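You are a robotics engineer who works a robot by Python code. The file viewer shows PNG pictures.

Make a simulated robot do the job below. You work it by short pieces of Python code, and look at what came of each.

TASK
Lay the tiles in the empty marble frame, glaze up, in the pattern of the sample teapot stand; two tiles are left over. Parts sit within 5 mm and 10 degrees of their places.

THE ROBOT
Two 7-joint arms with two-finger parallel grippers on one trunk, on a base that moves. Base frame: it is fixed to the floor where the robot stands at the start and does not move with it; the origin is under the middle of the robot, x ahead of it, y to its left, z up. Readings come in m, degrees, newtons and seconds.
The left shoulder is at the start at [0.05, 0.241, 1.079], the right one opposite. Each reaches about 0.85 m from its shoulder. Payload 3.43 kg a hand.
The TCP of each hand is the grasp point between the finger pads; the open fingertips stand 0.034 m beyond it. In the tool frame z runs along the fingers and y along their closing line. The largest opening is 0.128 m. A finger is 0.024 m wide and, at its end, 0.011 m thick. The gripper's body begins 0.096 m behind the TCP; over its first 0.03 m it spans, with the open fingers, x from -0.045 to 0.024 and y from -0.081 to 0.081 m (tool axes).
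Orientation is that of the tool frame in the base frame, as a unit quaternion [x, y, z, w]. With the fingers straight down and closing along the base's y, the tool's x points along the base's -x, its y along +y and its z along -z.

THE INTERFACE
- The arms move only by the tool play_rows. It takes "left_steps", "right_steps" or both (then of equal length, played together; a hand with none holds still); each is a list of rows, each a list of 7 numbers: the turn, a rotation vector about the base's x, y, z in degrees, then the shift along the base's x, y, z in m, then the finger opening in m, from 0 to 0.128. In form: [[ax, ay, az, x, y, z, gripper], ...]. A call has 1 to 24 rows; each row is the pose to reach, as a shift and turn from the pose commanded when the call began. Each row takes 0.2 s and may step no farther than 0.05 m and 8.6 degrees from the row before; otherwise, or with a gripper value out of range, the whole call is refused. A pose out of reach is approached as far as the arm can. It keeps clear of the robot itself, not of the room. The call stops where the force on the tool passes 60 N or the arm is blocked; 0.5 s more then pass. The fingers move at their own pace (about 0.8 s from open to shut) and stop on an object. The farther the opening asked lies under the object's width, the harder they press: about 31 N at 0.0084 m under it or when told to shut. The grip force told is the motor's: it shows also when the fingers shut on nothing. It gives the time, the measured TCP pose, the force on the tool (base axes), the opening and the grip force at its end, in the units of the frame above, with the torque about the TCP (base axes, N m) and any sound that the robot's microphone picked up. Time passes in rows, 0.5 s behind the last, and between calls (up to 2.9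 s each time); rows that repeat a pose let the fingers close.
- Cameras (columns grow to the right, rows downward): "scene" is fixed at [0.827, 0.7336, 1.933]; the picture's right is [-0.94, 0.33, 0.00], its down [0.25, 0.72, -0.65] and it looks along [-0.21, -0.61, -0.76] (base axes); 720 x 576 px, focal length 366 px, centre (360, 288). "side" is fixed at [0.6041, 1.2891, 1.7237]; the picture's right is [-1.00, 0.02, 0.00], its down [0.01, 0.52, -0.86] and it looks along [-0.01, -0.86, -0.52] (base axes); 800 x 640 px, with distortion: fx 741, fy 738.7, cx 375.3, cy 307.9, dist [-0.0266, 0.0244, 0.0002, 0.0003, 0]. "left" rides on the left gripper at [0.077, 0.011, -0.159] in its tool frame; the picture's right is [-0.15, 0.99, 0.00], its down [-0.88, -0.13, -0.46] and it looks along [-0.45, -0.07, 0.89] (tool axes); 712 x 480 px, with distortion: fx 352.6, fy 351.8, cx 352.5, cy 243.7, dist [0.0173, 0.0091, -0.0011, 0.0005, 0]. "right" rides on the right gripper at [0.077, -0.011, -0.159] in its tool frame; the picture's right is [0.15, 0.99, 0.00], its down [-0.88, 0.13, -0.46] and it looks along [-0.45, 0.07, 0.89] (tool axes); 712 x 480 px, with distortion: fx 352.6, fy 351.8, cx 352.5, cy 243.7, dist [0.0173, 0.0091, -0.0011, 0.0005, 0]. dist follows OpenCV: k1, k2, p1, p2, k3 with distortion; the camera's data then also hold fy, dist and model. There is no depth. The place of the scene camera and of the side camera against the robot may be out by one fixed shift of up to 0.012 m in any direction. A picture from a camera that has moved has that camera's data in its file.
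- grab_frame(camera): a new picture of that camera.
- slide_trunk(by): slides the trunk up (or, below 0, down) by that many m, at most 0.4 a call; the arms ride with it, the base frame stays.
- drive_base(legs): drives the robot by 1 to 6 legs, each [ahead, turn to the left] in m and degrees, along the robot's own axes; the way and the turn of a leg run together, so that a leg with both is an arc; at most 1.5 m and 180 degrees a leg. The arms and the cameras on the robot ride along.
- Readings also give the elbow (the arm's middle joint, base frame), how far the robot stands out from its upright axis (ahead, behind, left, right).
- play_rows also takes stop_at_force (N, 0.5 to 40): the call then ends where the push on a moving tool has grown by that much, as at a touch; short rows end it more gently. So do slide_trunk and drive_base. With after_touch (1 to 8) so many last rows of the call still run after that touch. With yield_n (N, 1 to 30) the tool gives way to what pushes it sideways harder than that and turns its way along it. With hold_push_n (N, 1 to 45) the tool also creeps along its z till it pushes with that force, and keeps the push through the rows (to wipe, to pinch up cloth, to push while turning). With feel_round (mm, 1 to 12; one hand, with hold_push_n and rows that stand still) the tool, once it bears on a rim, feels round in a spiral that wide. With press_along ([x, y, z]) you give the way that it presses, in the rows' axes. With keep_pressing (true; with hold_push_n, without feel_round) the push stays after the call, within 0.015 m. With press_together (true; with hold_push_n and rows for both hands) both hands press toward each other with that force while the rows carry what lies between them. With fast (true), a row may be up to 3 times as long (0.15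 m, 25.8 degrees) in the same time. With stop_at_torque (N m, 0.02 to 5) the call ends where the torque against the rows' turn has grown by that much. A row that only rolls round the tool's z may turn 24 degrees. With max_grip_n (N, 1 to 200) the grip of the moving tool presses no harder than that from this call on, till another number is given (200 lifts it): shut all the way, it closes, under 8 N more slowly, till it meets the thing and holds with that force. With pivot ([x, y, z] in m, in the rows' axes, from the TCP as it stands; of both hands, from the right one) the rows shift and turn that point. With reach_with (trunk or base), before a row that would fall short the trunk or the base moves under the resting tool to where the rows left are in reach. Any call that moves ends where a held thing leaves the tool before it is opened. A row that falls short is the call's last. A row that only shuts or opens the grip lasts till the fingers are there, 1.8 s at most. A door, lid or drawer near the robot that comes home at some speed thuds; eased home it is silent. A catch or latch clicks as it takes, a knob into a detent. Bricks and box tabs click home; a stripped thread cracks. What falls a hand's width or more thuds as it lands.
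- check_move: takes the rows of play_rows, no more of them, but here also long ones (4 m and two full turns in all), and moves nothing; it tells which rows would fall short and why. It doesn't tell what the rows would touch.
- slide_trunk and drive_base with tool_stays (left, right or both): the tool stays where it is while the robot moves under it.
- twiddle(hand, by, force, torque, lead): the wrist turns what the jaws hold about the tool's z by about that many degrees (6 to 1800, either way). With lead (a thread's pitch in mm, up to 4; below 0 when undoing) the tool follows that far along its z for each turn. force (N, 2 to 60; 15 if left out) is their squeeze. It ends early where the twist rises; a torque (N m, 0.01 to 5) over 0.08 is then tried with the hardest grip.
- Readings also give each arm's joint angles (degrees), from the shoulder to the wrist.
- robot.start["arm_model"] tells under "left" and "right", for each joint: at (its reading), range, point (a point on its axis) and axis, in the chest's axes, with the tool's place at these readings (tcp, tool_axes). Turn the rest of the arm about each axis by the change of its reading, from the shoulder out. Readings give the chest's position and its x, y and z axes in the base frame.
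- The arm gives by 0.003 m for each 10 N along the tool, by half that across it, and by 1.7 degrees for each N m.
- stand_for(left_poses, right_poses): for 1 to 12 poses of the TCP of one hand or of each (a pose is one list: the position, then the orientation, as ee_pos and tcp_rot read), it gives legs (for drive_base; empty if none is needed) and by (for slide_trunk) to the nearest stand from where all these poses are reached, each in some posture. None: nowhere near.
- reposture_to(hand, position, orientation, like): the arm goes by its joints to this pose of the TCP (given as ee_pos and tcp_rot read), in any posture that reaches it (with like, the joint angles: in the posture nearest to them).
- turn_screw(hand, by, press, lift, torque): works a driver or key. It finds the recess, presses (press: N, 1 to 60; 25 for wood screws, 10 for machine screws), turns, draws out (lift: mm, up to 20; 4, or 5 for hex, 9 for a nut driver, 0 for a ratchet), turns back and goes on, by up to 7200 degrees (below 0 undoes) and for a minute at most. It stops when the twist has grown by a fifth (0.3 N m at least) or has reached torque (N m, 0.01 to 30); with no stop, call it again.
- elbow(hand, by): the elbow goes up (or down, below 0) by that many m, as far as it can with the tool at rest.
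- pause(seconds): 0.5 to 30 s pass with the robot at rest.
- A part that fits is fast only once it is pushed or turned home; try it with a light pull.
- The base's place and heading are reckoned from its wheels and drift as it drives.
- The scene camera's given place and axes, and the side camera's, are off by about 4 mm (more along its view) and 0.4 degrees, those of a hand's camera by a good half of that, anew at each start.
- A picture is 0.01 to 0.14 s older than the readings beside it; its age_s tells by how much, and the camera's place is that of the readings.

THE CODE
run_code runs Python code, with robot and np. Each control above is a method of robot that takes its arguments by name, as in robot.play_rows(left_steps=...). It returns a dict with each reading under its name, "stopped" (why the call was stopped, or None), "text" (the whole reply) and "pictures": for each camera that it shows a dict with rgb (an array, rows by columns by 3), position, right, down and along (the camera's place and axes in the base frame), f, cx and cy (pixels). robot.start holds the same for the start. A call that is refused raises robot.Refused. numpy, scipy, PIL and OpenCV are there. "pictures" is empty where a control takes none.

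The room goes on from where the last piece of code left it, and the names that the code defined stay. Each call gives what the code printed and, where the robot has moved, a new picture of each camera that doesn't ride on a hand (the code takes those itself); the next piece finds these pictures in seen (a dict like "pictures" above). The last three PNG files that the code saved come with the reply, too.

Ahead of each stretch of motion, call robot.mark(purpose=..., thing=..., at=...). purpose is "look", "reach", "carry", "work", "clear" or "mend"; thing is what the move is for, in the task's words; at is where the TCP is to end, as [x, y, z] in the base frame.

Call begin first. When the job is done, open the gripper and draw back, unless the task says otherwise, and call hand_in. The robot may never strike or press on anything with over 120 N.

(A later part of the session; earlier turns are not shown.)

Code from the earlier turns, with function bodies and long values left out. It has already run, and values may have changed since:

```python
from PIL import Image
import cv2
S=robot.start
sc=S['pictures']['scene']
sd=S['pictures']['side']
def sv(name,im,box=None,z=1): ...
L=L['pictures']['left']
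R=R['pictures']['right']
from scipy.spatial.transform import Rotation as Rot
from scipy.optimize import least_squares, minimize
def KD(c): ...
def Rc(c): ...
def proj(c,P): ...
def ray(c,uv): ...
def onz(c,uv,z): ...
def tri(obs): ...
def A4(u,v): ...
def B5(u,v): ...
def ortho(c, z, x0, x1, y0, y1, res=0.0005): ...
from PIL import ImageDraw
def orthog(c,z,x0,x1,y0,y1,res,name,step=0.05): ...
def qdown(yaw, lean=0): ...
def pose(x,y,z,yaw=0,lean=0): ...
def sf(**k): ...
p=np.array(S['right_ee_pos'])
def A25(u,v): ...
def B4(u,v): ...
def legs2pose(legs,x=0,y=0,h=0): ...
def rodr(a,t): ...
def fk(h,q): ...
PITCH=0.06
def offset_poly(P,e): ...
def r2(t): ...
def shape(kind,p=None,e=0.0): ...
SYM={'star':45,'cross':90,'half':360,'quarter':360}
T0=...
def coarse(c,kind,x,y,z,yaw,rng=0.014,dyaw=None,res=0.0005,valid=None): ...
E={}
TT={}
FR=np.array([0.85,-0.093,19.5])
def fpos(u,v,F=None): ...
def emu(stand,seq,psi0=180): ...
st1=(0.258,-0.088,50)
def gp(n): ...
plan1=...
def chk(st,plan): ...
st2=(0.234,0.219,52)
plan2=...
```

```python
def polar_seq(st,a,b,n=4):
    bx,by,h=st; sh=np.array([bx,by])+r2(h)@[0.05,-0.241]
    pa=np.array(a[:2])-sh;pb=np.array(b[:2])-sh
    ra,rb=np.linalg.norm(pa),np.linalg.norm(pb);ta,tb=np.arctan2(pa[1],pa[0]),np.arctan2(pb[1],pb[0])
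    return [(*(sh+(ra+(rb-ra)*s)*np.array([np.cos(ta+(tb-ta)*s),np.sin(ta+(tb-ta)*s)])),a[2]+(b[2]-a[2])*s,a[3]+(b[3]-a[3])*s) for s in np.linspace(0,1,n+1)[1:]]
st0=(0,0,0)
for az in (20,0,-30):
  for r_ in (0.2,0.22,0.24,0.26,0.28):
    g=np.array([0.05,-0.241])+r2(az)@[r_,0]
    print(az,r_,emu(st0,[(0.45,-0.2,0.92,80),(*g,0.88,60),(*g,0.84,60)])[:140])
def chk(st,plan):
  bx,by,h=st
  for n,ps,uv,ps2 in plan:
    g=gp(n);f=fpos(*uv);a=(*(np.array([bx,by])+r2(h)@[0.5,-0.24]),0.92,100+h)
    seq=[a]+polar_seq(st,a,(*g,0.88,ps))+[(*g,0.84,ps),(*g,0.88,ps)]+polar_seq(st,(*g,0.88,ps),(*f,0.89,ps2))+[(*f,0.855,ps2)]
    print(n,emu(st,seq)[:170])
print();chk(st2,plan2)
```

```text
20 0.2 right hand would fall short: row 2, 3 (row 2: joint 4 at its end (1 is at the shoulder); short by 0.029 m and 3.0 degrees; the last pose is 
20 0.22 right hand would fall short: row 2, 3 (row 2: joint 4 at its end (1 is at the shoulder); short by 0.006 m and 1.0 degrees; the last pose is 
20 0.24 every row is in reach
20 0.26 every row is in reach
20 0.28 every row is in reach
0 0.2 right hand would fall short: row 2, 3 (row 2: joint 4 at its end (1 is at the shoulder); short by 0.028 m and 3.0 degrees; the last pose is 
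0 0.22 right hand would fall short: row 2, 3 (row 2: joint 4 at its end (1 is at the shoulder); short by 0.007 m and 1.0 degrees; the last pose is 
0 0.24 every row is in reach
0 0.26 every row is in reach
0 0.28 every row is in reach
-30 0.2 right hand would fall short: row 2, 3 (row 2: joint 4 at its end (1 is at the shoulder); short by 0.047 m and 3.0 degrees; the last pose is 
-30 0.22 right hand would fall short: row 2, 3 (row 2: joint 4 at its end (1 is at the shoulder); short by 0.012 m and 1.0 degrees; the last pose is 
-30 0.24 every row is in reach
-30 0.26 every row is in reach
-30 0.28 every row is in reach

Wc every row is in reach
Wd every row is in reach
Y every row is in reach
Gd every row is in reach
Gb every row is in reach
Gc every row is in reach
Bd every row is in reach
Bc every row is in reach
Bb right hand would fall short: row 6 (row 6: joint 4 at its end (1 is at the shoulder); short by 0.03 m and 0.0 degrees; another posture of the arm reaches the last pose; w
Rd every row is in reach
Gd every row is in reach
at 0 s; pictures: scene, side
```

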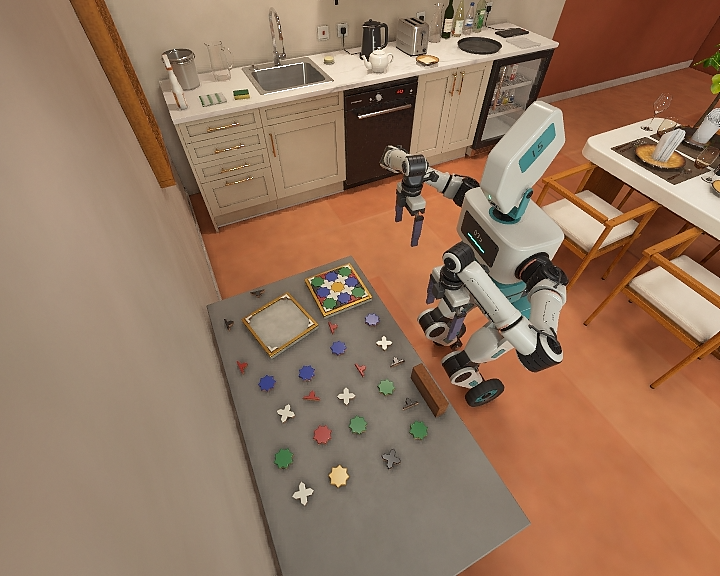

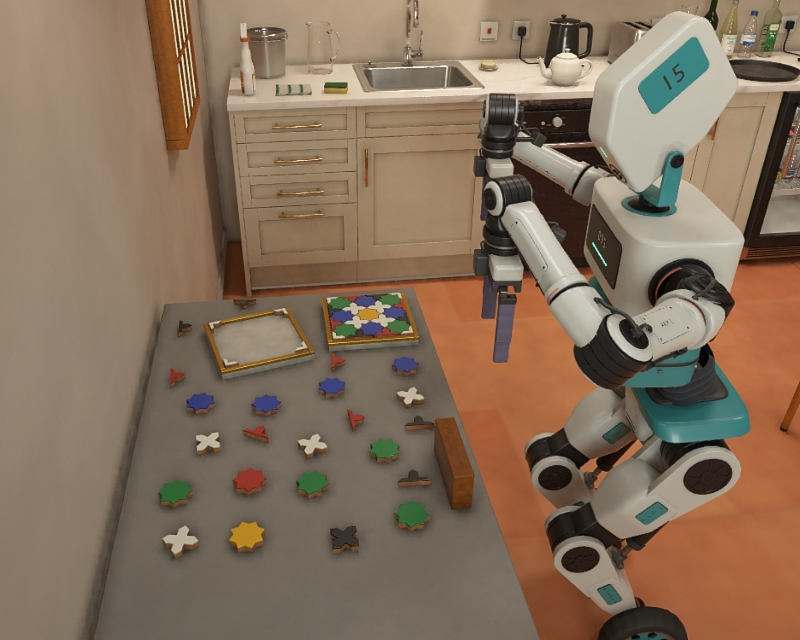

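```python
st1=(0.249,-0.143,55)
def legs2pose(legs,x=0,y=0,h=0):
    h=np.radians(h)
    for a,t in legs:
        t=np.radians(t)
        if abs(t)<1e-9: x+=a*np.cos(h);y+=a*np.sin(h)
        else:
            r=a/t; x+=r*(np.sin(h+t)-np.sin(h)); y+=-r*(np.cos(h+t)-np.cos(h)); h+=t
    return np.array([x,y,np.degrees(h)])
chk(st1,[q for q in plan1 if q[0] in('Ka','Rd','Ba','Kd','Rc','Kc')])
mk=lambda v:[[0.06,v[0]],[v[1],0],[0.03,55-v[0]]]
s=least_squares(lambda v:legs2pose(mk(v))[:2]-st1[:2],[-35,0.2]);legs=[[float(a),float(b)] for a,b in mk(s.x)];print(legs,legs2pose(legs))
e=np.array(st1[:2])+r2(55)@p[:2]
robot.mark(purpose='reach',thing='tiles and marble frame',at=[float(e[0]),float(e[1]),float(p[2])])
r=robot.drive_base(legs=legs);print(r['text'])
def grab(c='right'): return robot.grab_frame(camera=c)['pictures'][c]
P1=grab();sv('a.png',P1['rgb'],None,2)
```

```text
Kd every row is in reach
Ka every row is in reach
Kc every row is in reach
Rd every row is in reach
Rc every row is in reach
Ba every row is in reach
[[0.06, -37.546733369541535], [0.2102150771871596, 0.0], [0.03, 92.54673336954153]] [ 0.249 -0.143 55.   ]
clock: 7.6
left_ee_pos: [0.2785, 0.2946, 1.0383]
left_tcp_rot: [-0.484, 0.875, -0.002, 0.0]
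left_ft_force: [-0.7, 0.1, 0.2]
left_ft_torque: [0.03, -0.02, 0.01]
left_finger_gap: 0.1279
left_grip_force: 0.0
left_joint angles: [104.0, 46.9, -69.6, 108.4, -69.5, 115.2, -112.0]
left_elbow: [0.0107, 0.3231, 1.1368]
right_ee_pos: [0.5619, 0.0638, 1.0712]
right_tcp_rot: [-0.484, 0.875, 0.001, 0.0]
right_ft_force: [0.4, 1.2, -0.3]
right_ft_torque: [0.01, -0.01, 0.02]
right_finger_gap: 0.1279
right_grip_force: 0.1
right_joint angles: [109.2, 37.1, -66.9, 110.4, -61.0, 115.1, -96.9]
right_elbow: [0.759, -0.1191, 1.17]
trunk travel left (down, up): [-0.25, 0.151]
robot x, y, heading: [0.2535, -0.1446, 57.7]
stands out: [0.431, 0.28, 0.523, 0.481]
chest position: [0.2542, -0.1444, 1.0797]
chest axes: [[0.5319, 0.8468, -0.0002], [-0.8468, 0.5319, 0.0001], [0.0001, 0.0001, 1.0]]
at 8 s; pictures: scene, side, a.png
```

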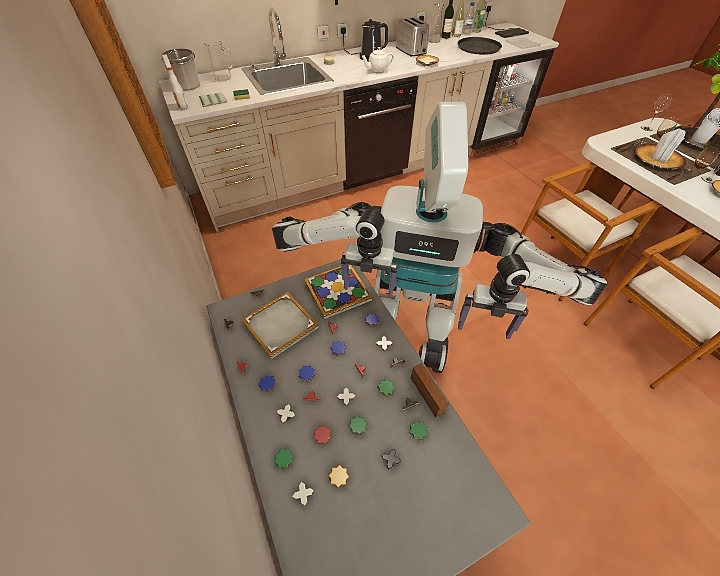

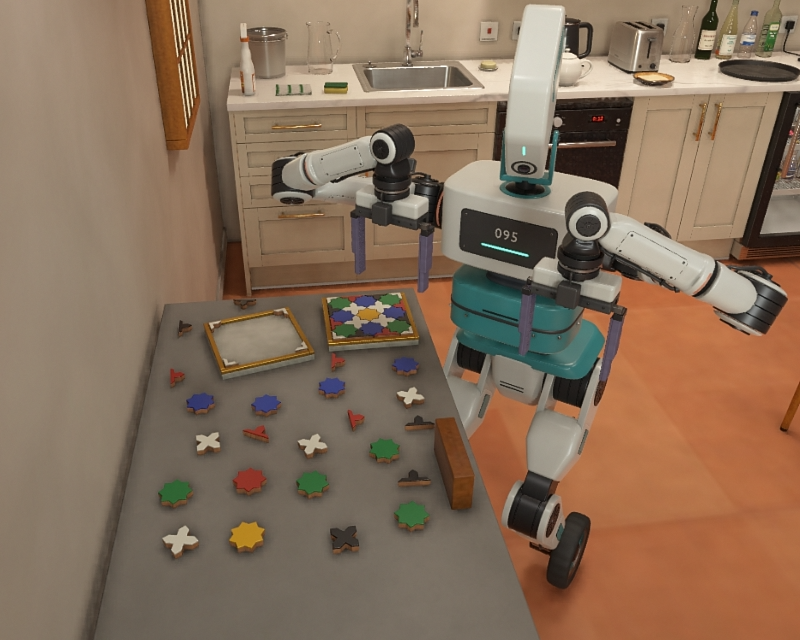

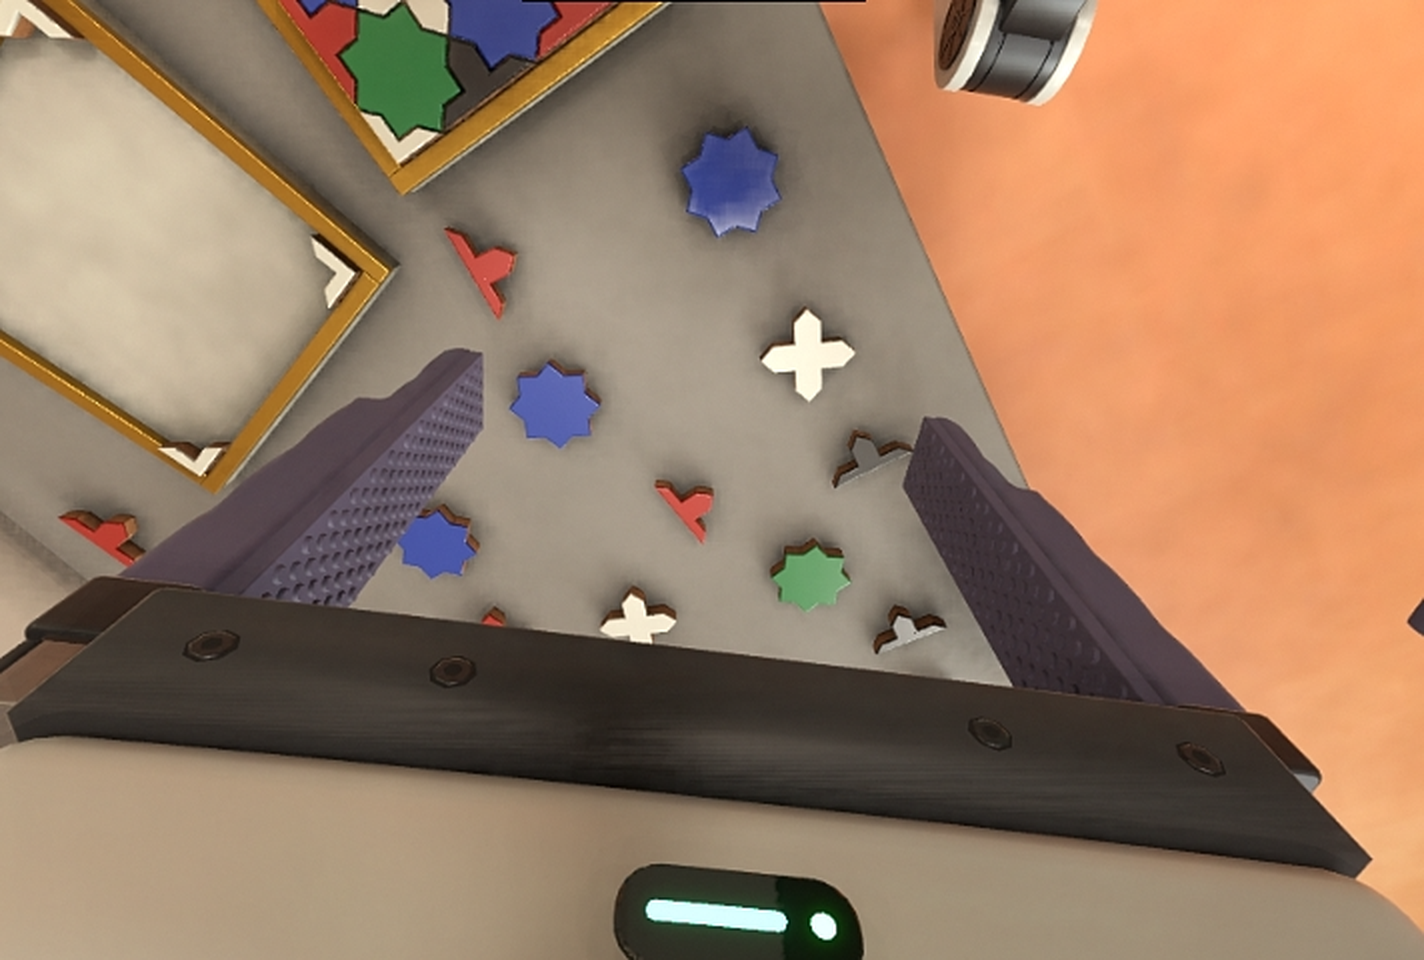

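```python
orthog(P1,0.812,0.42,1.08,-0.30,0.42,0.0006,'a.png')
im=np.hstack([P1['rgb'][160:260,180:280],P1['rgb'][190:290,430:530]]);sv('b.png',im,None,7)
```

```text
at 8 s; pictures: a.png, b.png
```

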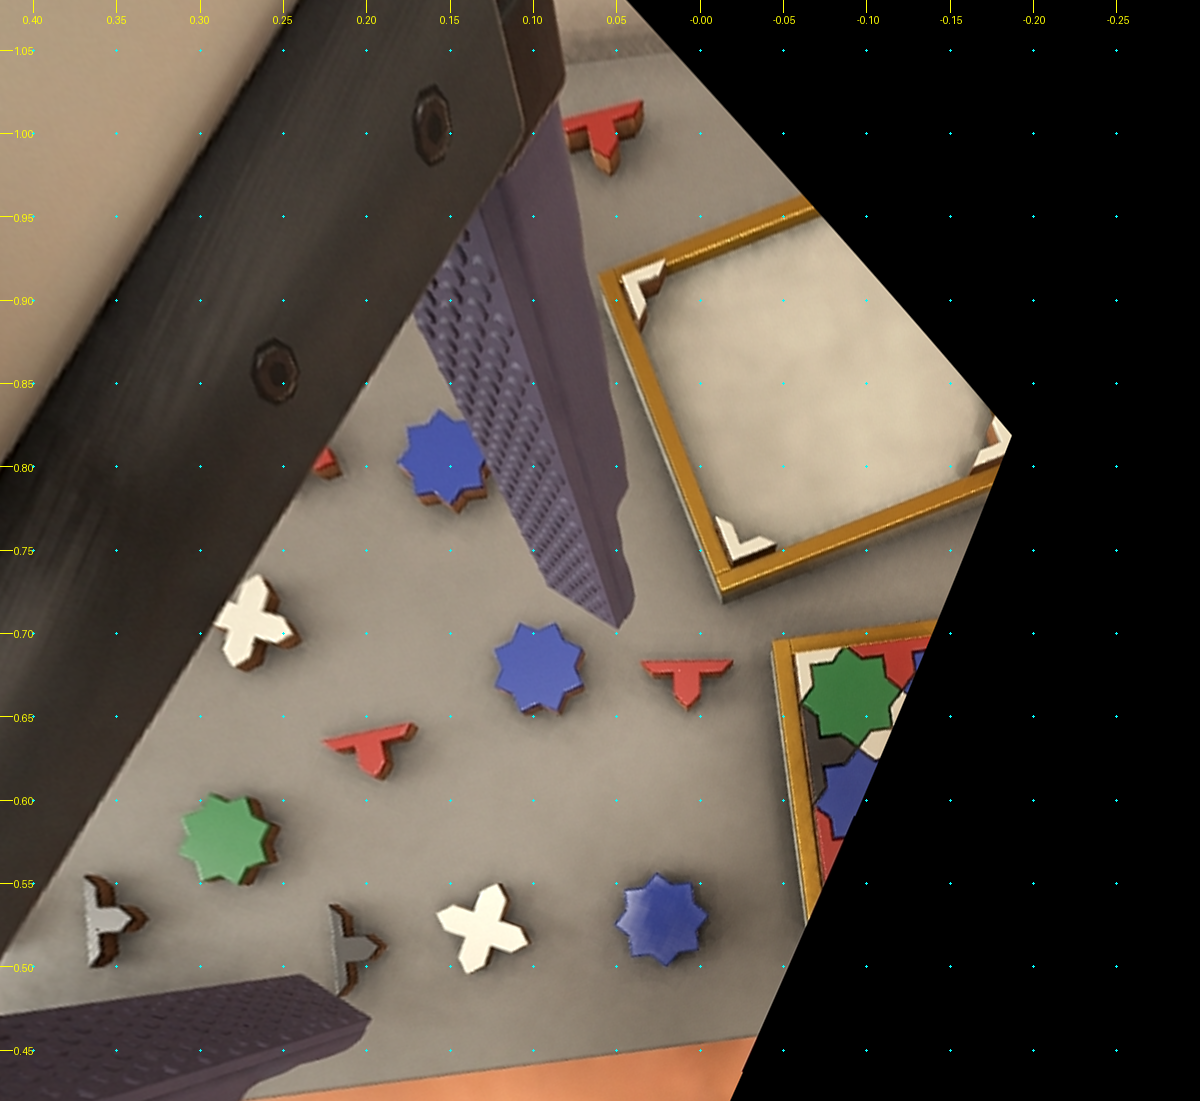

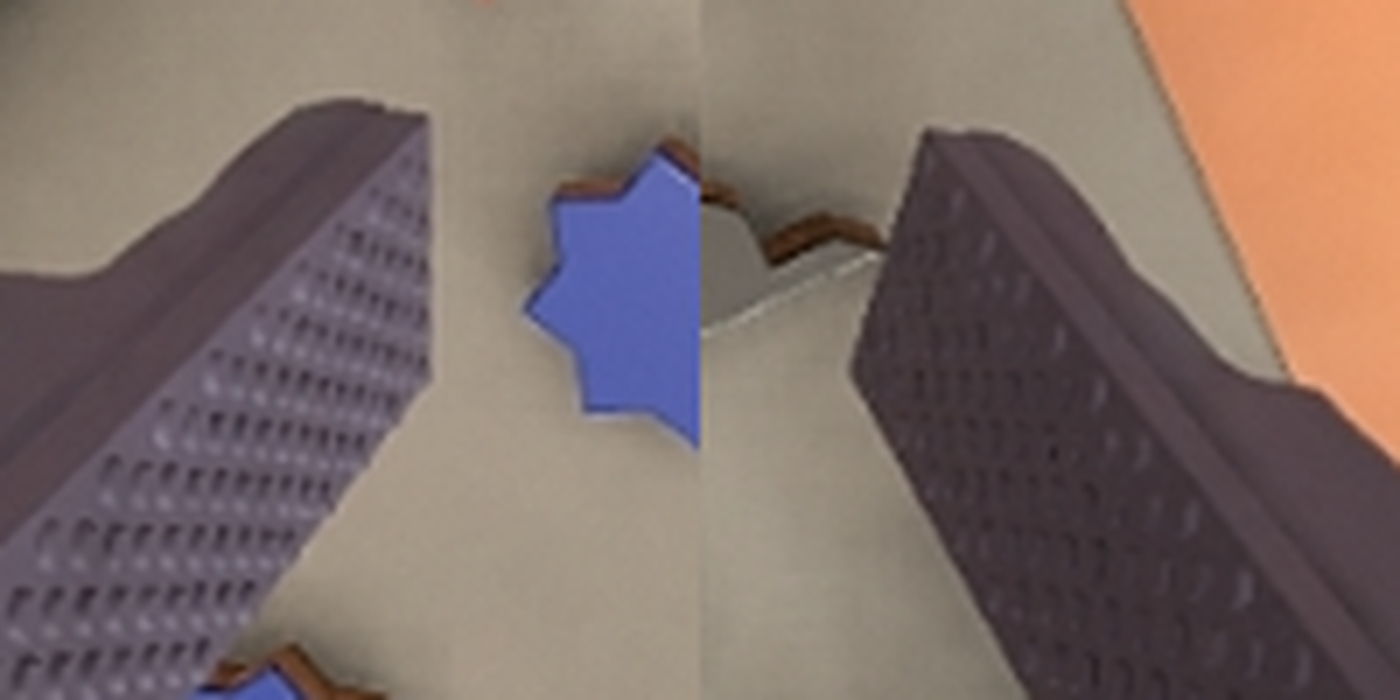

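```python
def mount_from(c,rd):
    Rt=Rot.from_quat(rd['right_tcp_rot']).as_matrix()
    return Rt.T@(c['position']-np.array(rd['right_ee_pos'])), Rt.T@Rc(c).T
m1=mount_from(R,S);m2=mount_from(P1,r);print(m1[0],m2[0]);print(m1[1].T,m2[1].T)
print(Rot.from_matrix(m1[1]).as_euler('ZYZ',degrees=True),Rot.from_matrix(m2[1]).as_euler('ZYZ',degrees=True))
MT0=(m1[0]+m2[0])/2; MR0=Rot.from_matrix([m1[1],m2[1]]).mean().as_matrix()
def toolcam(mt,mr): return dict(P1,position=mt,right=mr[:,0],down=mr[:,1],along=mr[:,2])
tips=np.array([[.012,-.064,.034],[-.012,-.064,.034],[.012,.064,.034],[-.012,.064,.034]])
tobs=np.array([[240.5,175.9],[241.2,213.5],[461.8,207.8],[450.9,242.6]])
tc=toolcam(MT0,MR0);print(proj(tc,tips)-tobs)
for z in (0.030,0.032,0.034,0.036): print(z,onz(tc,tobs,z)[:,:2].ravel())
print([ (np.round(grab()['position'],4)) for i in range(3)])
```

```text
[ 0.0775 -0.0106 -0.1586] [ 0.077  -0.0117 -0.1594]
[[ 0.1464  0.9892  0.0007]
 [-0.8802  0.1306 -0.4563]
 [-0.4515  0.0662  0.8898]] [[ 0.1462  0.9893 -0.0011]
 [-0.8816  0.1298 -0.4537]
 [-0.4487  0.0673  0.8911]]
[171.6561  27.1488 -90.085 ] [171.4724  26.9826 -89.8625]
[[1.4079 1.3371]
 [0.5704 2.9787]
 [1.7349 0.6988]
 [1.3052 2.0168]]
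0.03 [ 0.014  -0.0637 -0.0083 -0.0632  0.0136  0.0613 -0.0089  0.0613]
0.032 [ 0.0133 -0.0642 -0.0092 -0.0638  0.0129  0.0621 -0.0099  0.0621]
0.034 [ 0.0127 -0.0648 -0.0101 -0.0643  0.0123  0.0629 -0.0108  0.0628]
0.036 [ 0.012  -0.0653 -0.011  -0.0649  0.0116  0.0636 -0.0117  0.0636]
[array([ 0.5311, -0.0079,  1.2305]), array([ 0.5311, -0.0079,  1.2305]), array([ 0.5311, -0.0079,  1.2305])]
at 8 s; pictures: none, as the robot has not moved
```

```python
MT0=np.array([0.077,-0.011,-0.159]); MR0=Rot.from_euler('ZYZ',[171.6,27.07,-90],degrees=True).as_matrix()
def toolpose(c):
    Rt=Rc(c).T@MR0.T; return c['position']-Rt@MT0, Rt
def psi_of(Rt,near=180):
    a=np.degrees(np.arctan2(Rt[1,0],Rt[0,0])); return a+360*np.round((near-a)/360)
def Rpsi(psi): return qdown(psi-180).as_matrix()
def tilt_of(Rt): return np.degrees(np.array([Rt[0,2],Rt[1,2]]))
tp,tR=toolpose(P1);print(tp,psi_of(tR),tilt_of(tR))
CMD=dict(p=tp.copy(),psi=psi_of(tR),gap=0.128,tilt=np.zeros(2))
def shoulder(rd):
    return (np.array(rd['chest position'])+np.array(rd['chest axes']).T@[0.05,-0.241,0])[:2]
SH=shoulder(r);print(SH)
LOG=[];PICS=[]
def Rcmd(psi,tilt):
    return Rot.from_rotvec([tilt[1],-tilt[0],0],degrees=True)*qdown(psi-180)
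def mkrows(poses,tilt=None):
    # poses: (x,y,z,psi,gap)
    R0=Rcmd(CMD['psi'],CMD['tilt']);rows=[];tl=CMD['tilt'] if tilt is None else tilt
    for q in poses:
        dpsi=q[3]-CMD['psi']
        if np.allclose(tl,0) and np.allclose(CMD['tilt'],0): rv=np.array([0,0,dpsi])
        else: rv=(Rcmd(q[3],tl)*R0.inv()).as_rotvec(degrees=True)
        rows.append([float(v) for v in (*rv,*(np.array(q[:3])-CMD['p']),q[4])])
    return rows
def play(poses,tilt=None,**kw):
    rows=mkrows(poses,tilt)
    rd=robot.play_rows(right_steps=rows,**kw)
    q=poses[-1];CMD.update(p=np.array(q[:3],float),psi=float(q[3]),gap=float(q[4]))
    if tilt is not None: CMD['tilt']=np.array(tilt,float)
    c=grab();tp,tR=toolpose(c);c['gap']=rd['right_finger_gap'];c['rd']={k:v for k,v in rd.items() if k not in('pictures','text')};c['cmd']=dict(CMD);PICS.append(c)
    print('#%d t=%.1f stop=%s err_mm=%s dpsi=%.2f tilt=%s F=%s gap=%.4f grip=%.1f'%(len(PICS)-1,rd['clock'],rd['stopped'],np.round((tp-CMD['p'])*1e3,1),psi_of(tR,CMD['psi'])-CMD['psi'],np.round(tilt_of(tR),2),rd['right_ft_force'],rd['right_finger_gap'],rd['right_grip_force']))
    extra=[l for l in rd['text'].split('\n') if not l.startswith(('left_','right_','clock','trunk travel','robot x','stands out','chest '))]
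    if extra: print('  ',' | '.join(extra))
    return c
def sstep(s): s=np.clip(s,0,1);return s*s*(3-2*s)
def trap(s,a=0.22):
    s=np.clip(s,0,1);v=1/(1-a)
    return np.where(s<a,v*s*s/(2*a),np.where(s>1-a,1-v*(1-s)**2/(2*a),v*(s-a/2)))
def hcurve(a,b,rmin=0.27):
    a=np.array(a[:2]);b=np.array(b[:2]);ra=np.linalg.norm(a-SH);rb=np.linalg.norm(b-SH)
    def f(s):
        q=a+(b-a)*s;d=q-SH;rr=np.linalg.norm(d);lim=min(ra+(rb-ra)*s,max(rmin,min(ra,rb)))
        return SH+d*max(1,lim/rr)
    return f
def glide(to,gap,n=None):
    a=(*CMD['p'],CMD['psi']);f=hcurve(a,to)
    d=np.linalg.norm(np.array(to[:3])-CMD['p']);n=n or int(np.ceil(max(d/0.045,abs(to[3]-a[3])/8.3)/0.78))+0
    out=[]
    for i in range(1,n+1):
        s=float(trap(i/n));out.append((*f(s),a[2]+(to[2]-a[2])*s,a[3]+(to[3]-a[3])*s,CMD['gap']+(gap-CMD['gap'])*min(1,1.5*i/n)))
    return out
P1['gap']=0.1279;P1['rd']=r;PICS.append(P1)
robot.mark(purpose='reach',thing='black half tile',at=[0.905,-0.24,0.84])
c=play(glide((0.80,-0.09,0.96,200),0.046));sv('a.png',c['rgb'],None,2)
print(c['rd']['right_joint angles'],c['rd']['right_ee_pos'],c['rd']['chest position'])
```

```text
[0.5623 0.0633 1.0715] 237.90296593197348 [-0.1477  0.0453]
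[ 0.4849 -0.2302]
#1 t=9.7 stop=None err_mm=[0.9 1.7 1.5] dpsi=0.32 tilt=[0.07 0.12] F=[-0.4, -1.3, 0.1] gap=0.0455 grip=0.0
   right joints allow a turn about the tool's z of: [280.0, -50.0]
[110.3, 87.5, -87.6, 114.1, -79.4, 110.2, -113.8] [0.799, -0.0898, 0.9614] [0.2541, -0.1453, 1.0783]
at 10 s; pictures: scene, side, a.png
```

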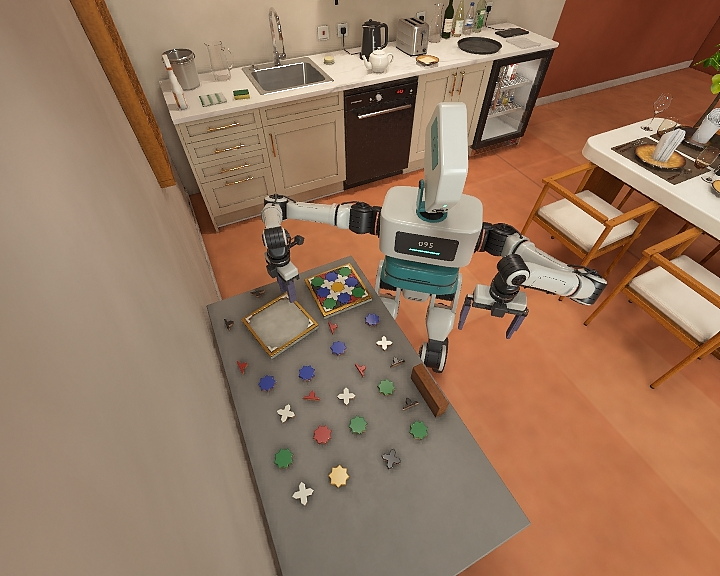

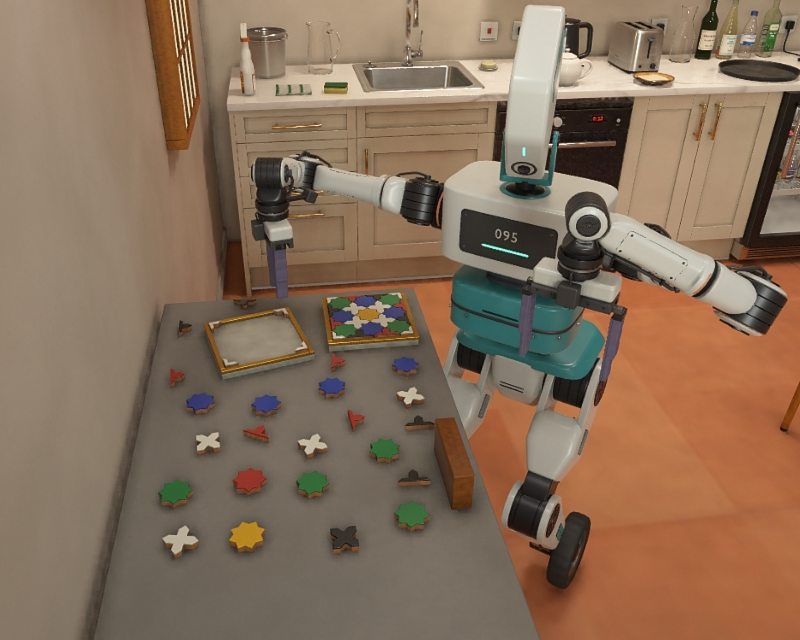

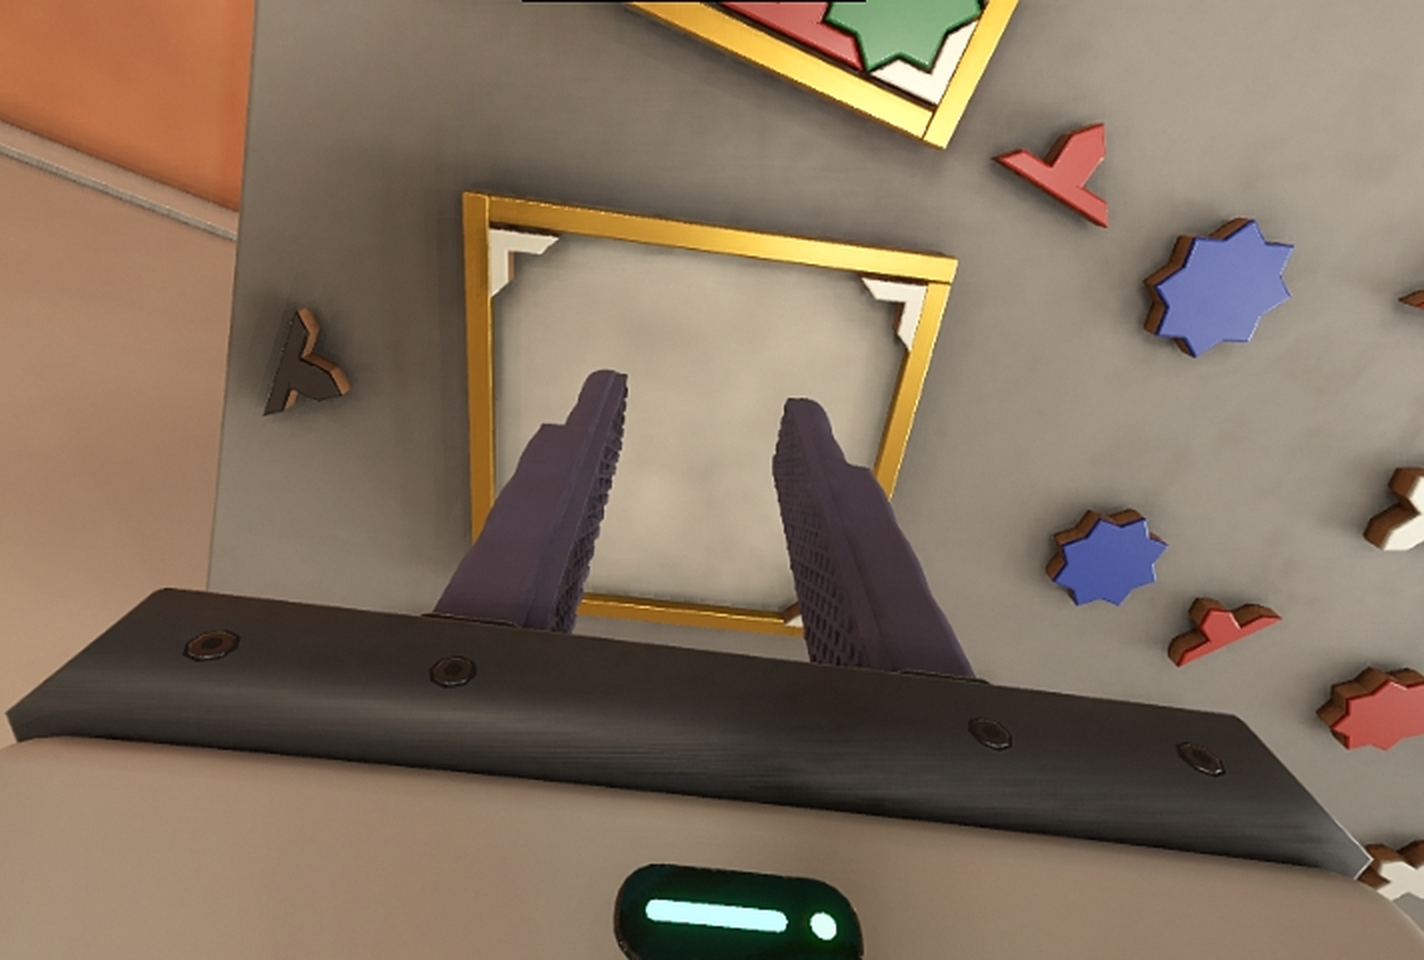

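```python
from scipy.ndimage import map_coordinates, gaussian_filter1d
MT=MT0+np.array([-0.001,0.0009,0.0]); MR=MR0.copy()
def cam_at(c,tp,tR,mt=None,mr=None):
    mt=MT if mt is None else mt; mr=MR if mr is None else mr
    A=tR@mr; return dict(c,position=tp+tR@mt,right=A[:,0],down=A[:,1],along=A[:,2])
def validmask(gap,mg=2):
    m=np.ones((480,712),np.uint8);tc=toolcam(MT,MR)
    cv2.fillPoly(m,[np.array([[0,352],[10,314],[44,286],[82,293],[620,355],[662,385],[686,430],[712,470],[712,480],[0,480]],np.int32)],0)
    m[:2]=0
    for s in(-1,1):
        for (z0,t0,z1,t1) in((0.034,0.0085,0.028,0.0115),(0.028,0.0115,0.004,0.0135),(0.005,0.019,-0.02,0.023),(-0.02,0.023,-0.09,0.026)):
            pts=np.array([[x,s*(gap/2+t),z] for x in(-.012,.012) for z,tt in((z0,t0),(z1,t1)) for t in(0,tt)])
            h=cv2.convexHull(np.round(proj(tc,pts)*8).astype(np.int32));cv2.fillPoly(m,[h],0,shift=3)
    return cv2.erode(m,cv2.getStructuringElement(cv2.MORPH_ELLIPSE,(2*mg+1,2*mg+1)))
def edge_samples(P,step=0.002,cut=0.0016,closed=True):
    pts=[];nrm=[];eid=[]
    for i in range(len(P) if closed else len(P)-1):
        a,b=P[i],P[(i+1)%len(P)];l=np.linalg.norm(b-a);d=(b-a)/l
        if l<2*cut: continue
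        n=max(1,int((l-2*cut)/step)+1)
        for s in (np.linspace(cut,l-cut,n) if n>1 else [l/2]):
            pts.append(a+d*s);nrm.append([d[1],-d[0]]);eid.append(i)
    return np.array(pts),np.array(nrm),np.array(eid)
def W3(pts,pose,z): 
    q=pts@r2(pose[2]).T+pose[:2];return np.c_[q,np.full(len(q),z)]
def measure(c,X,N,valid,win=3.5,mode='first',thr=9):
    # X world pts, N world outward normals (3d)
    u=proj(c,X);Tn=np.c_[-N[:,1],N[:,0],np.zeros(len(N))]
    t=proj(c,X+Tn*1e-3)-u;t/=np.linalg.norm(t,axis=1)[:,None]
    n=np.c_[t[:,1],-t[:,0]];sg=np.sign(((proj(c,X+N*1e-3)-u)*n).sum(1));n*=sg[:,None]
    ss=np.arange(-win-1,win+1.01,0.25)
    if 'f32' not in c: c['f32']=c['rgb'].astype(np.float32)
    prof=0
    for k in(-0.8,0,0.8):
        G=(u[:,None]+n[:,None]*ss[None,:,None]+t[:,None]*k).astype(np.float32)
        prof=prof+cv2.remap(c['f32'],G[...,0],G[...,1],cv2.INTER_CUBIC)/3
    G=(u[:,None]+n[:,None]*ss[None,:,None]).astype(np.float32)
    V=cv2.remap(valid,G[...,0],G[...,1],cv2.INTER_NEAREST,borderValue=0)
    g=np.linalg.norm(gaussian_filter1d(prof,1.5,axis=1,order=1,mode='nearest'),axis=2)*4
    q=np.zeros_like(u);ok=np.zeros(len(u),bool);st=np.zeros(len(u))
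    mid=len(ss)//2
    for i in range(len(u)):
        if not V[i,mid-4:mid+5].all(): continue
        gi=g[i];pk=[j for j in range(4,len(ss)-4) if gi[j]>=gi[j-1] and gi[j]>gi[j+1] and V[i,j] and gi[j]>thr]
        if not pk: continue
        mx=max(gi[j] for j in pk)
        if mode=='first': j=[j for j in pk if gi[j]>0.42*mx][0]
        elif mode=='max': j=[j for j in pk if gi[j]==mx][0]
        else: j=min([j for j in pk if gi[j]>0.3*mx],key=lambda j:abs(j-mid))
        d=0.5*(gi[j-1]-gi[j+1])/(gi[j-1]-2*gi[j]+gi[j+1])
        q[i]=u[i]+n[i]*(ss[j]+0.25*d);ok[i]=True;st[i]=gi[j]
    return q,n,ok,st
def N3(nrm,pose): return np.c_[nrm@r2(pose[2]).T,np.zeros(len(nrm))]
EOFF=0.001
def fit_tile(c,kind,pose,z,valid,wins=(4,2.5,2),fit_e=True,fit_z=False):
    pts,nrm,eid=edge_samples(shape(kind,None,EOFF));v=np.array([*pose,0,z],float)
    for w in wins:
        q,n,ok,st=measure(c,W3(pts+nrm*v[3],v[:3],v[4]),N3(nrm,v[:3]),valid,w)
        if ok.sum()<10: return None
        def res(d):
            u=v+np.array([d[0]*1e-3,d[1]*1e-3,d[2],d[3]*1e-3*fit_e,d[4]*1e-3*fit_z])
            return np.r_[((proj(c,W3(pts[ok]+nrm[ok]*u[3],u[:3],u[4]))-q[ok])*n[ok]).sum(1),d[3]*0.05,d[4]*0.01]
        s=least_squares(res,np.zeros(5),loss='cauchy',f_scale=0.4 if w<3 else 1.0);d=s.x
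        v=v+np.array([d[0]*1e-3,d[1]*1e-3,d[2],d[3]*1e-3*fit_e,d[4]*1e-3*fit_z])
    rr=s.fun[:-2]
    return dict(kind=kind,pose=v[:3],e=EOFF-v[3],z=v[4],q=q[ok],n=n[ok],idx=np.where(ok)[0],rms=1.48*np.median(abs(rr)),cnt=int((abs(rr)<0.7).sum()),tot=len(pts),rr=rr)
def overlay(c,items,name,box=None,zoom=4,pts=()):
    if box is None:
        allp=np.vstack([proj(c,X) for X in items]);lo=np.maximum(allp.min(0)-15,0).astype(int);hi=np.minimum(allp.max(0)+15,[712,480]).astype(int);box=(*lo,*hi)
    im=Image.fromarray(c['rgb']).crop(box);im=im.resize((int(im.width*zoom),int(im.height*zoom)),Image.BICUBIC);d=ImageDraw.Draw(im)
    f=lambda u:[tuple(x) for x in (u-np.array(box[:2])+0.5)*zoom]
    for X in items: u=f(proj(c,X));d.line(u+u[:1],fill=(0,255,255),width=1)
    for Q in pts:
        for x,y in f(Q): d.ellipse([x-1,y-1,x+1,y+1],fill=(255,0,255))
    if name: im.save(name)
    return im
ZT=0.806
cams=[cam_at(c,*toolpose(c)) for c in PICS];vm=[validmask(c['gap']) for c in PICS]
OBS=[]
for i,names in((0,['Ra','Rb','Ba','Bb','Bc','Wa','Ga','Wb']),(1,['Ra','Bb','Bc','Rc','Kd'])):
    for n in names:
        k=T0[n][0];x,y,t=TT[n];b=coarse(cams[i],k,x+0.002,y+0.021,ZT,t,0.012,6,valid=vm[i])
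        f=fit_tile(cams[i],k,b[1:],ZT,vm[i]);f.update(pic=i,name=n);OBS.append(f)
        print(i,n,np.round(b,4),f['pose'],'e %.2f rms %.2f %d/%d'%(f['e']*1e3,f['rms'],f['cnt'],f['tot']))
o=[f for f in OBS if f['pic']==1]
overlay(cams[1],[W3(shape(f['kind'],None,f['e']),f['pose'],ZT) for f in o[:2]],'a.png',zoom=7,pts=[f['q'] for f in o])
overlay(cams[1],[W3(shape(f['kind'],None,f['e']),f['pose'],ZT) for f in o[4:]],'b.png',box=(120,85,300,220),zoom=7,pts=[f['q'] for f in o])
im=PICS[1]['rgb'].copy();im[vm[1]==0]//=2;sv('c.png',im)
```

```text
0 Ra [ 16.2253   0.6868   0.0103 181.5   ] [  0.6862   0.0098 180.3639] e 1.44 rms 0.17 55/62
0 Rb [ 17.8298   0.6438   0.2058 191.5   ] [  0.6433   0.2053 191.0765] e 0.90 rms 0.32 50/62
0 Ba [4.0897 0.5285 0.0258 6.    ] [0.5282 0.025  6.0314] e 1.53 rms 0.23 75/80
0 Bb [33.3257  0.682   0.1008 23.5   ] [ 0.6815  0.1003 23.6771] e 1.29 rms 0.37 68/80
0 Bc [40.6044  0.8103  0.1575  6.    ] [0.8101 0.1574 6.485 ] e 0.90 rms 0.15 56/80
0 Wa [ 95.414    0.5225   0.1343 -19.    ] [  0.5227   0.1343 -18.5412] e 0.57 rms 0.13 72/72
0 Ga [25.9358  0.577   0.2923 18.    ] [ 0.5774  0.2912 17.157 ] e 1.31 rms 0.34 71/80
0 Wb [143.8583   0.7105   0.2788 -15.    ] [  0.7103   0.2781 -16.1083] e 0.49 rms 0.12 47/72
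1 Ra [ 18.863    0.6872   0.0143 181.5   ] [  0.6878   0.013  180.6283] e 1.43 rms 0.17 54/62
1 Bb [47.1267  0.6825  0.1048 23.5   ] [ 0.6831  0.1037 23.8568] e 1.30 rms 0.20 70/80
1 Bc [31.4985  0.8118  0.162   6.    ] [0.8117 0.1619 7.1563] e 0.89 rms 0.27 66/80
1 Rc [  18.7417    0.8203    0.2573 -114.    ] [   0.8204    0.257  -114.2587] e 0.88 rms 0.16 56/62
1 Kd [22.9587  0.9133 -0.2485 89.    ] [ 0.9129 -0.2482 87.7653] e 0.70 rms 0.52 48/62
at 10 s; pictures: a.png, b.png, c.png
```

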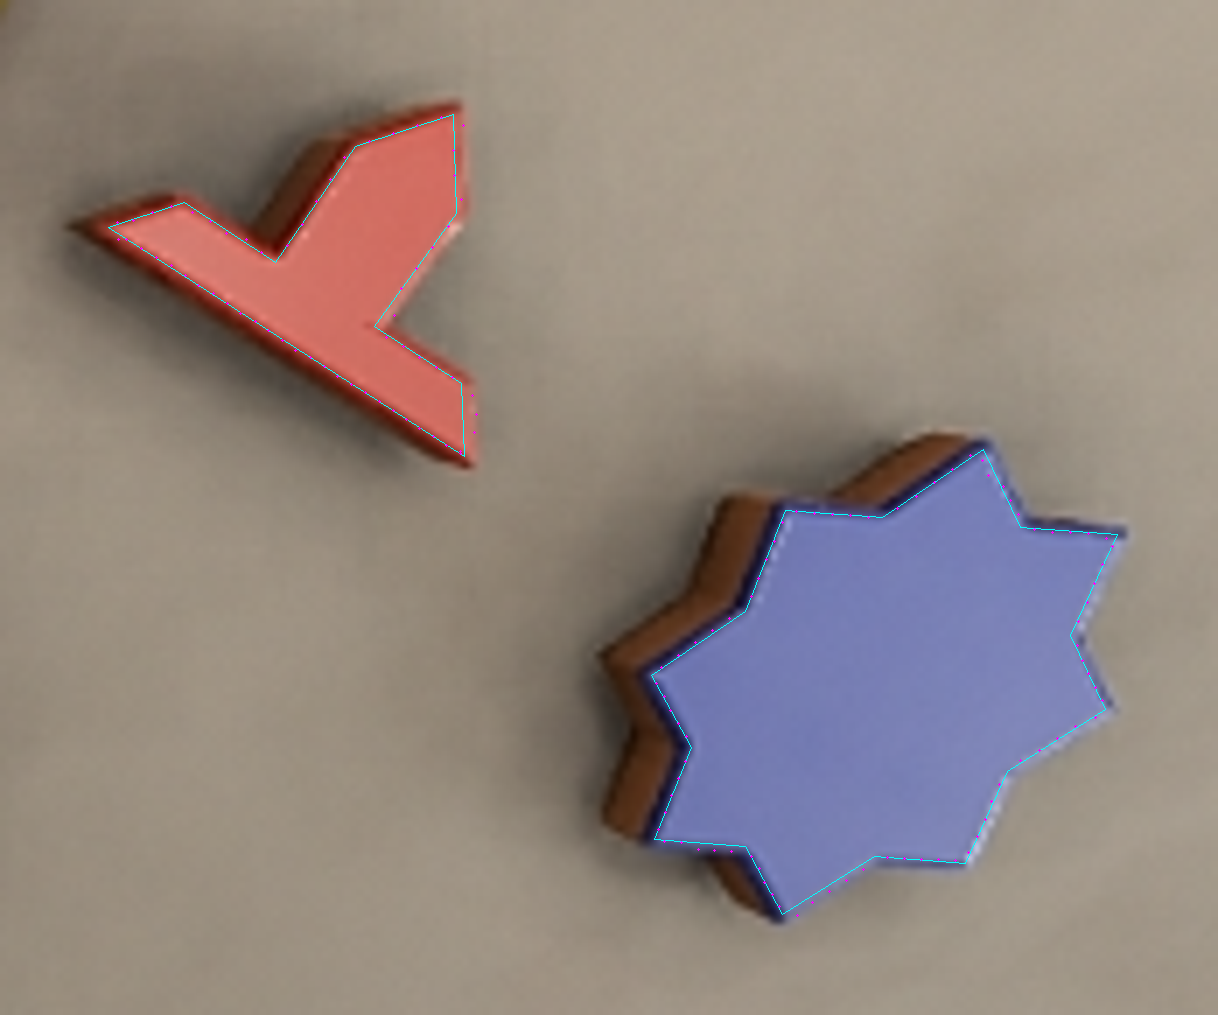

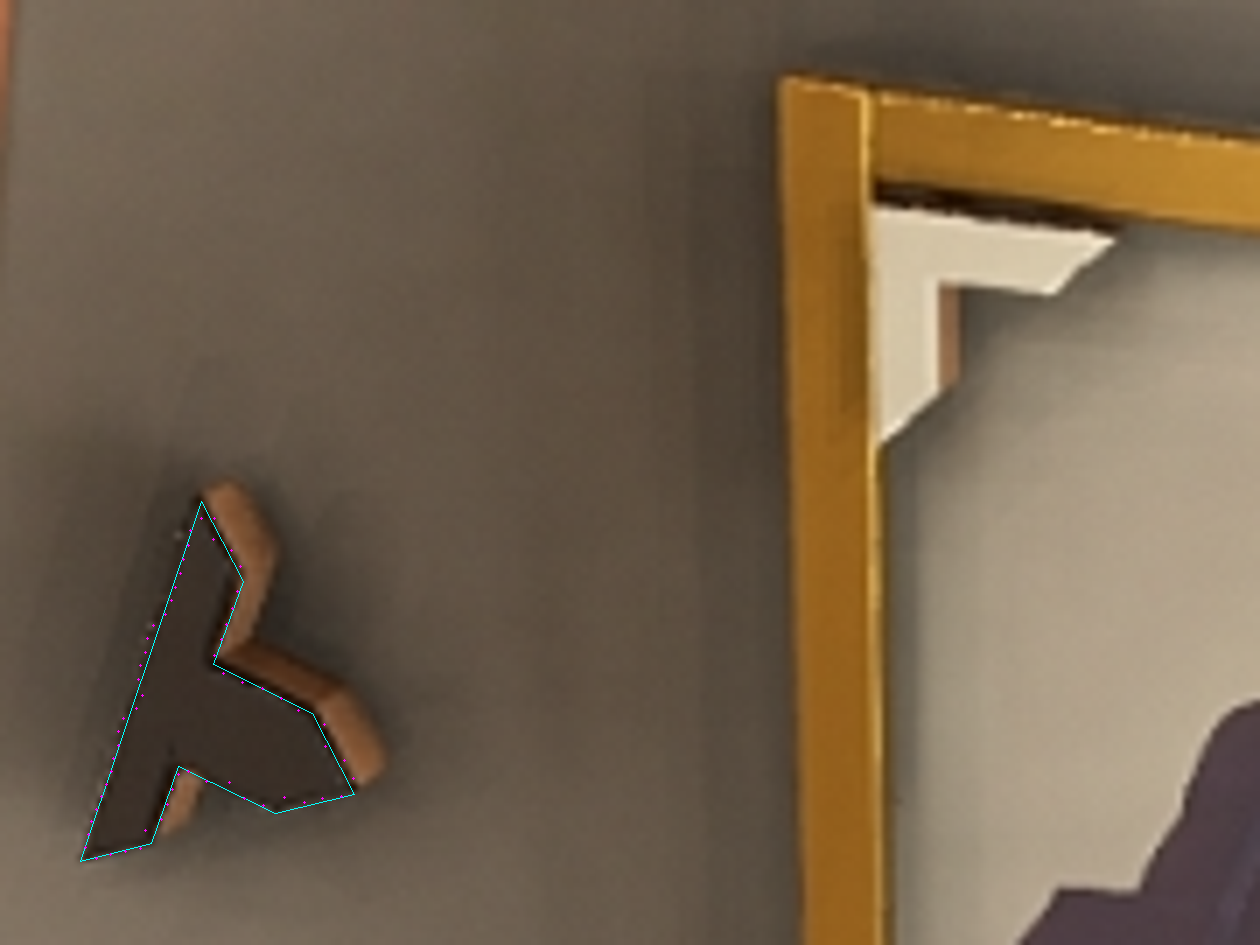

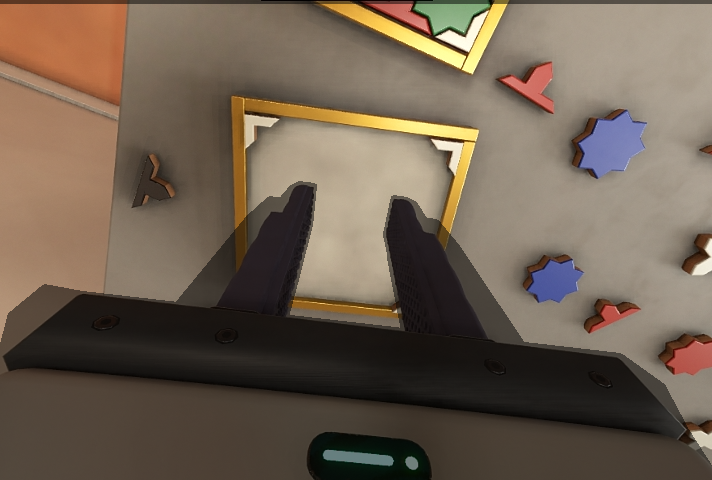

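```python
def frame_samples(p=None,eq=0.0006):
    p=p or PITCH;pts=[];nrm=[];gid=[]
    base=shape('quarter',PITCH,0);a,b,e=edge_samples(base,0.002,0.0022)
    for k in range(4):
        A=r2(90*k);pts.append(((a/PITCH-1.5)*p-b*eq)@A.T);nrm.append(b@A.T);gid.append(e+10*k)
    return np.vstack(pts),np.vstack(nrm),np.concatenate(gid)
def frame_polys(F,z,p=None,eq=0.0006):
    p=p or PITCH
    return [W3((shape('quarter',p,eq)-1.5*p)@r2(90*k).T,F,z) for k in range(4)]
ZF=0.821
def fit_frame(c,F,z,valid,wins=(6,4,2.5,2),eq=0.0006,fit_z=True):
    pts,nrm,g=frame_samples(None,eq);v=np.array([*F,z],float)
    for w in wins:
        q,n,ok,st=measure(c,W3(pts,v[:3],v[3]),N3(nrm,v[:3]),valid,w,thr=15)
        up=lambda d:v+np.array([d[0]*1e-3,d[1]*1e-3,d[2],d[3]*1e-3*fit_z])
        def res(d):
            u=up(d);return np.r_[((proj(c,W3(pts[ok],u[:3],u[3]))-q[ok])*n[ok]).sum(1),d[3]*0.05]
        s=least_squares(res,np.zeros(4),loss='cauchy',f_scale=0.4 if w<3 else 1.5);v=up(s.x)
    rr=s.fun[:-1]
    return dict(kind='frame',name='F',pose=v[:3],z=v[3],q=q[ok],n=n[ok],idx=np.where(ok)[0],rms=1.48*np.median(abs(rr)),cnt=int((abs(rr)<0.7).sum()),tot=len(pts),rr=rr)
# rough frame pose from the two near corner pieces' outer corners
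a=onz(cams[1],[[489/2-.5,228/2-.5],[925/2-.5,286/2-.5]],ZF);print(a,np.linalg.norm(a[0]-a[1]))
d=(a[1]-a[0])[:2];yaw=np.degrees(np.arctan2(d[1],d[0]))-90;FR=np.r_[a.mean(0)[:2]+r2(yaw)@[0.0894,0],yaw];print(FR)
for i in (1,0):
    f=fit_frame(cams[i],FR+([0,0,0] if i else [-0.001,-0.003,0]),ZF,vm[i]);f['pic']=i;OBS.append(f);print(f['pose'],f['z'],f['rms'],f['cnt'],len(f['rr']))
    overlay(cams[i],frame_polys(f['pose'],f['z']),'ab'[i]+'.png',zoom=4,pts=[f['q']])
```

```text
[[ 0.8065 -0.1826  0.821 ]
 [ 0.7412 -0.0161  0.821 ]] 0.17881702223367013
[ 0.8571 -0.0667 21.4173]
[ 0.8566 -0.0665 21.426 ] 0.8238207125670833 0.33242181278725114 84 98
[ 0.8541 -0.0684 21.2815] 0.8222113822034203 0.16065508281538743 82 96
at 10 s; pictures: b.png, a.png
```

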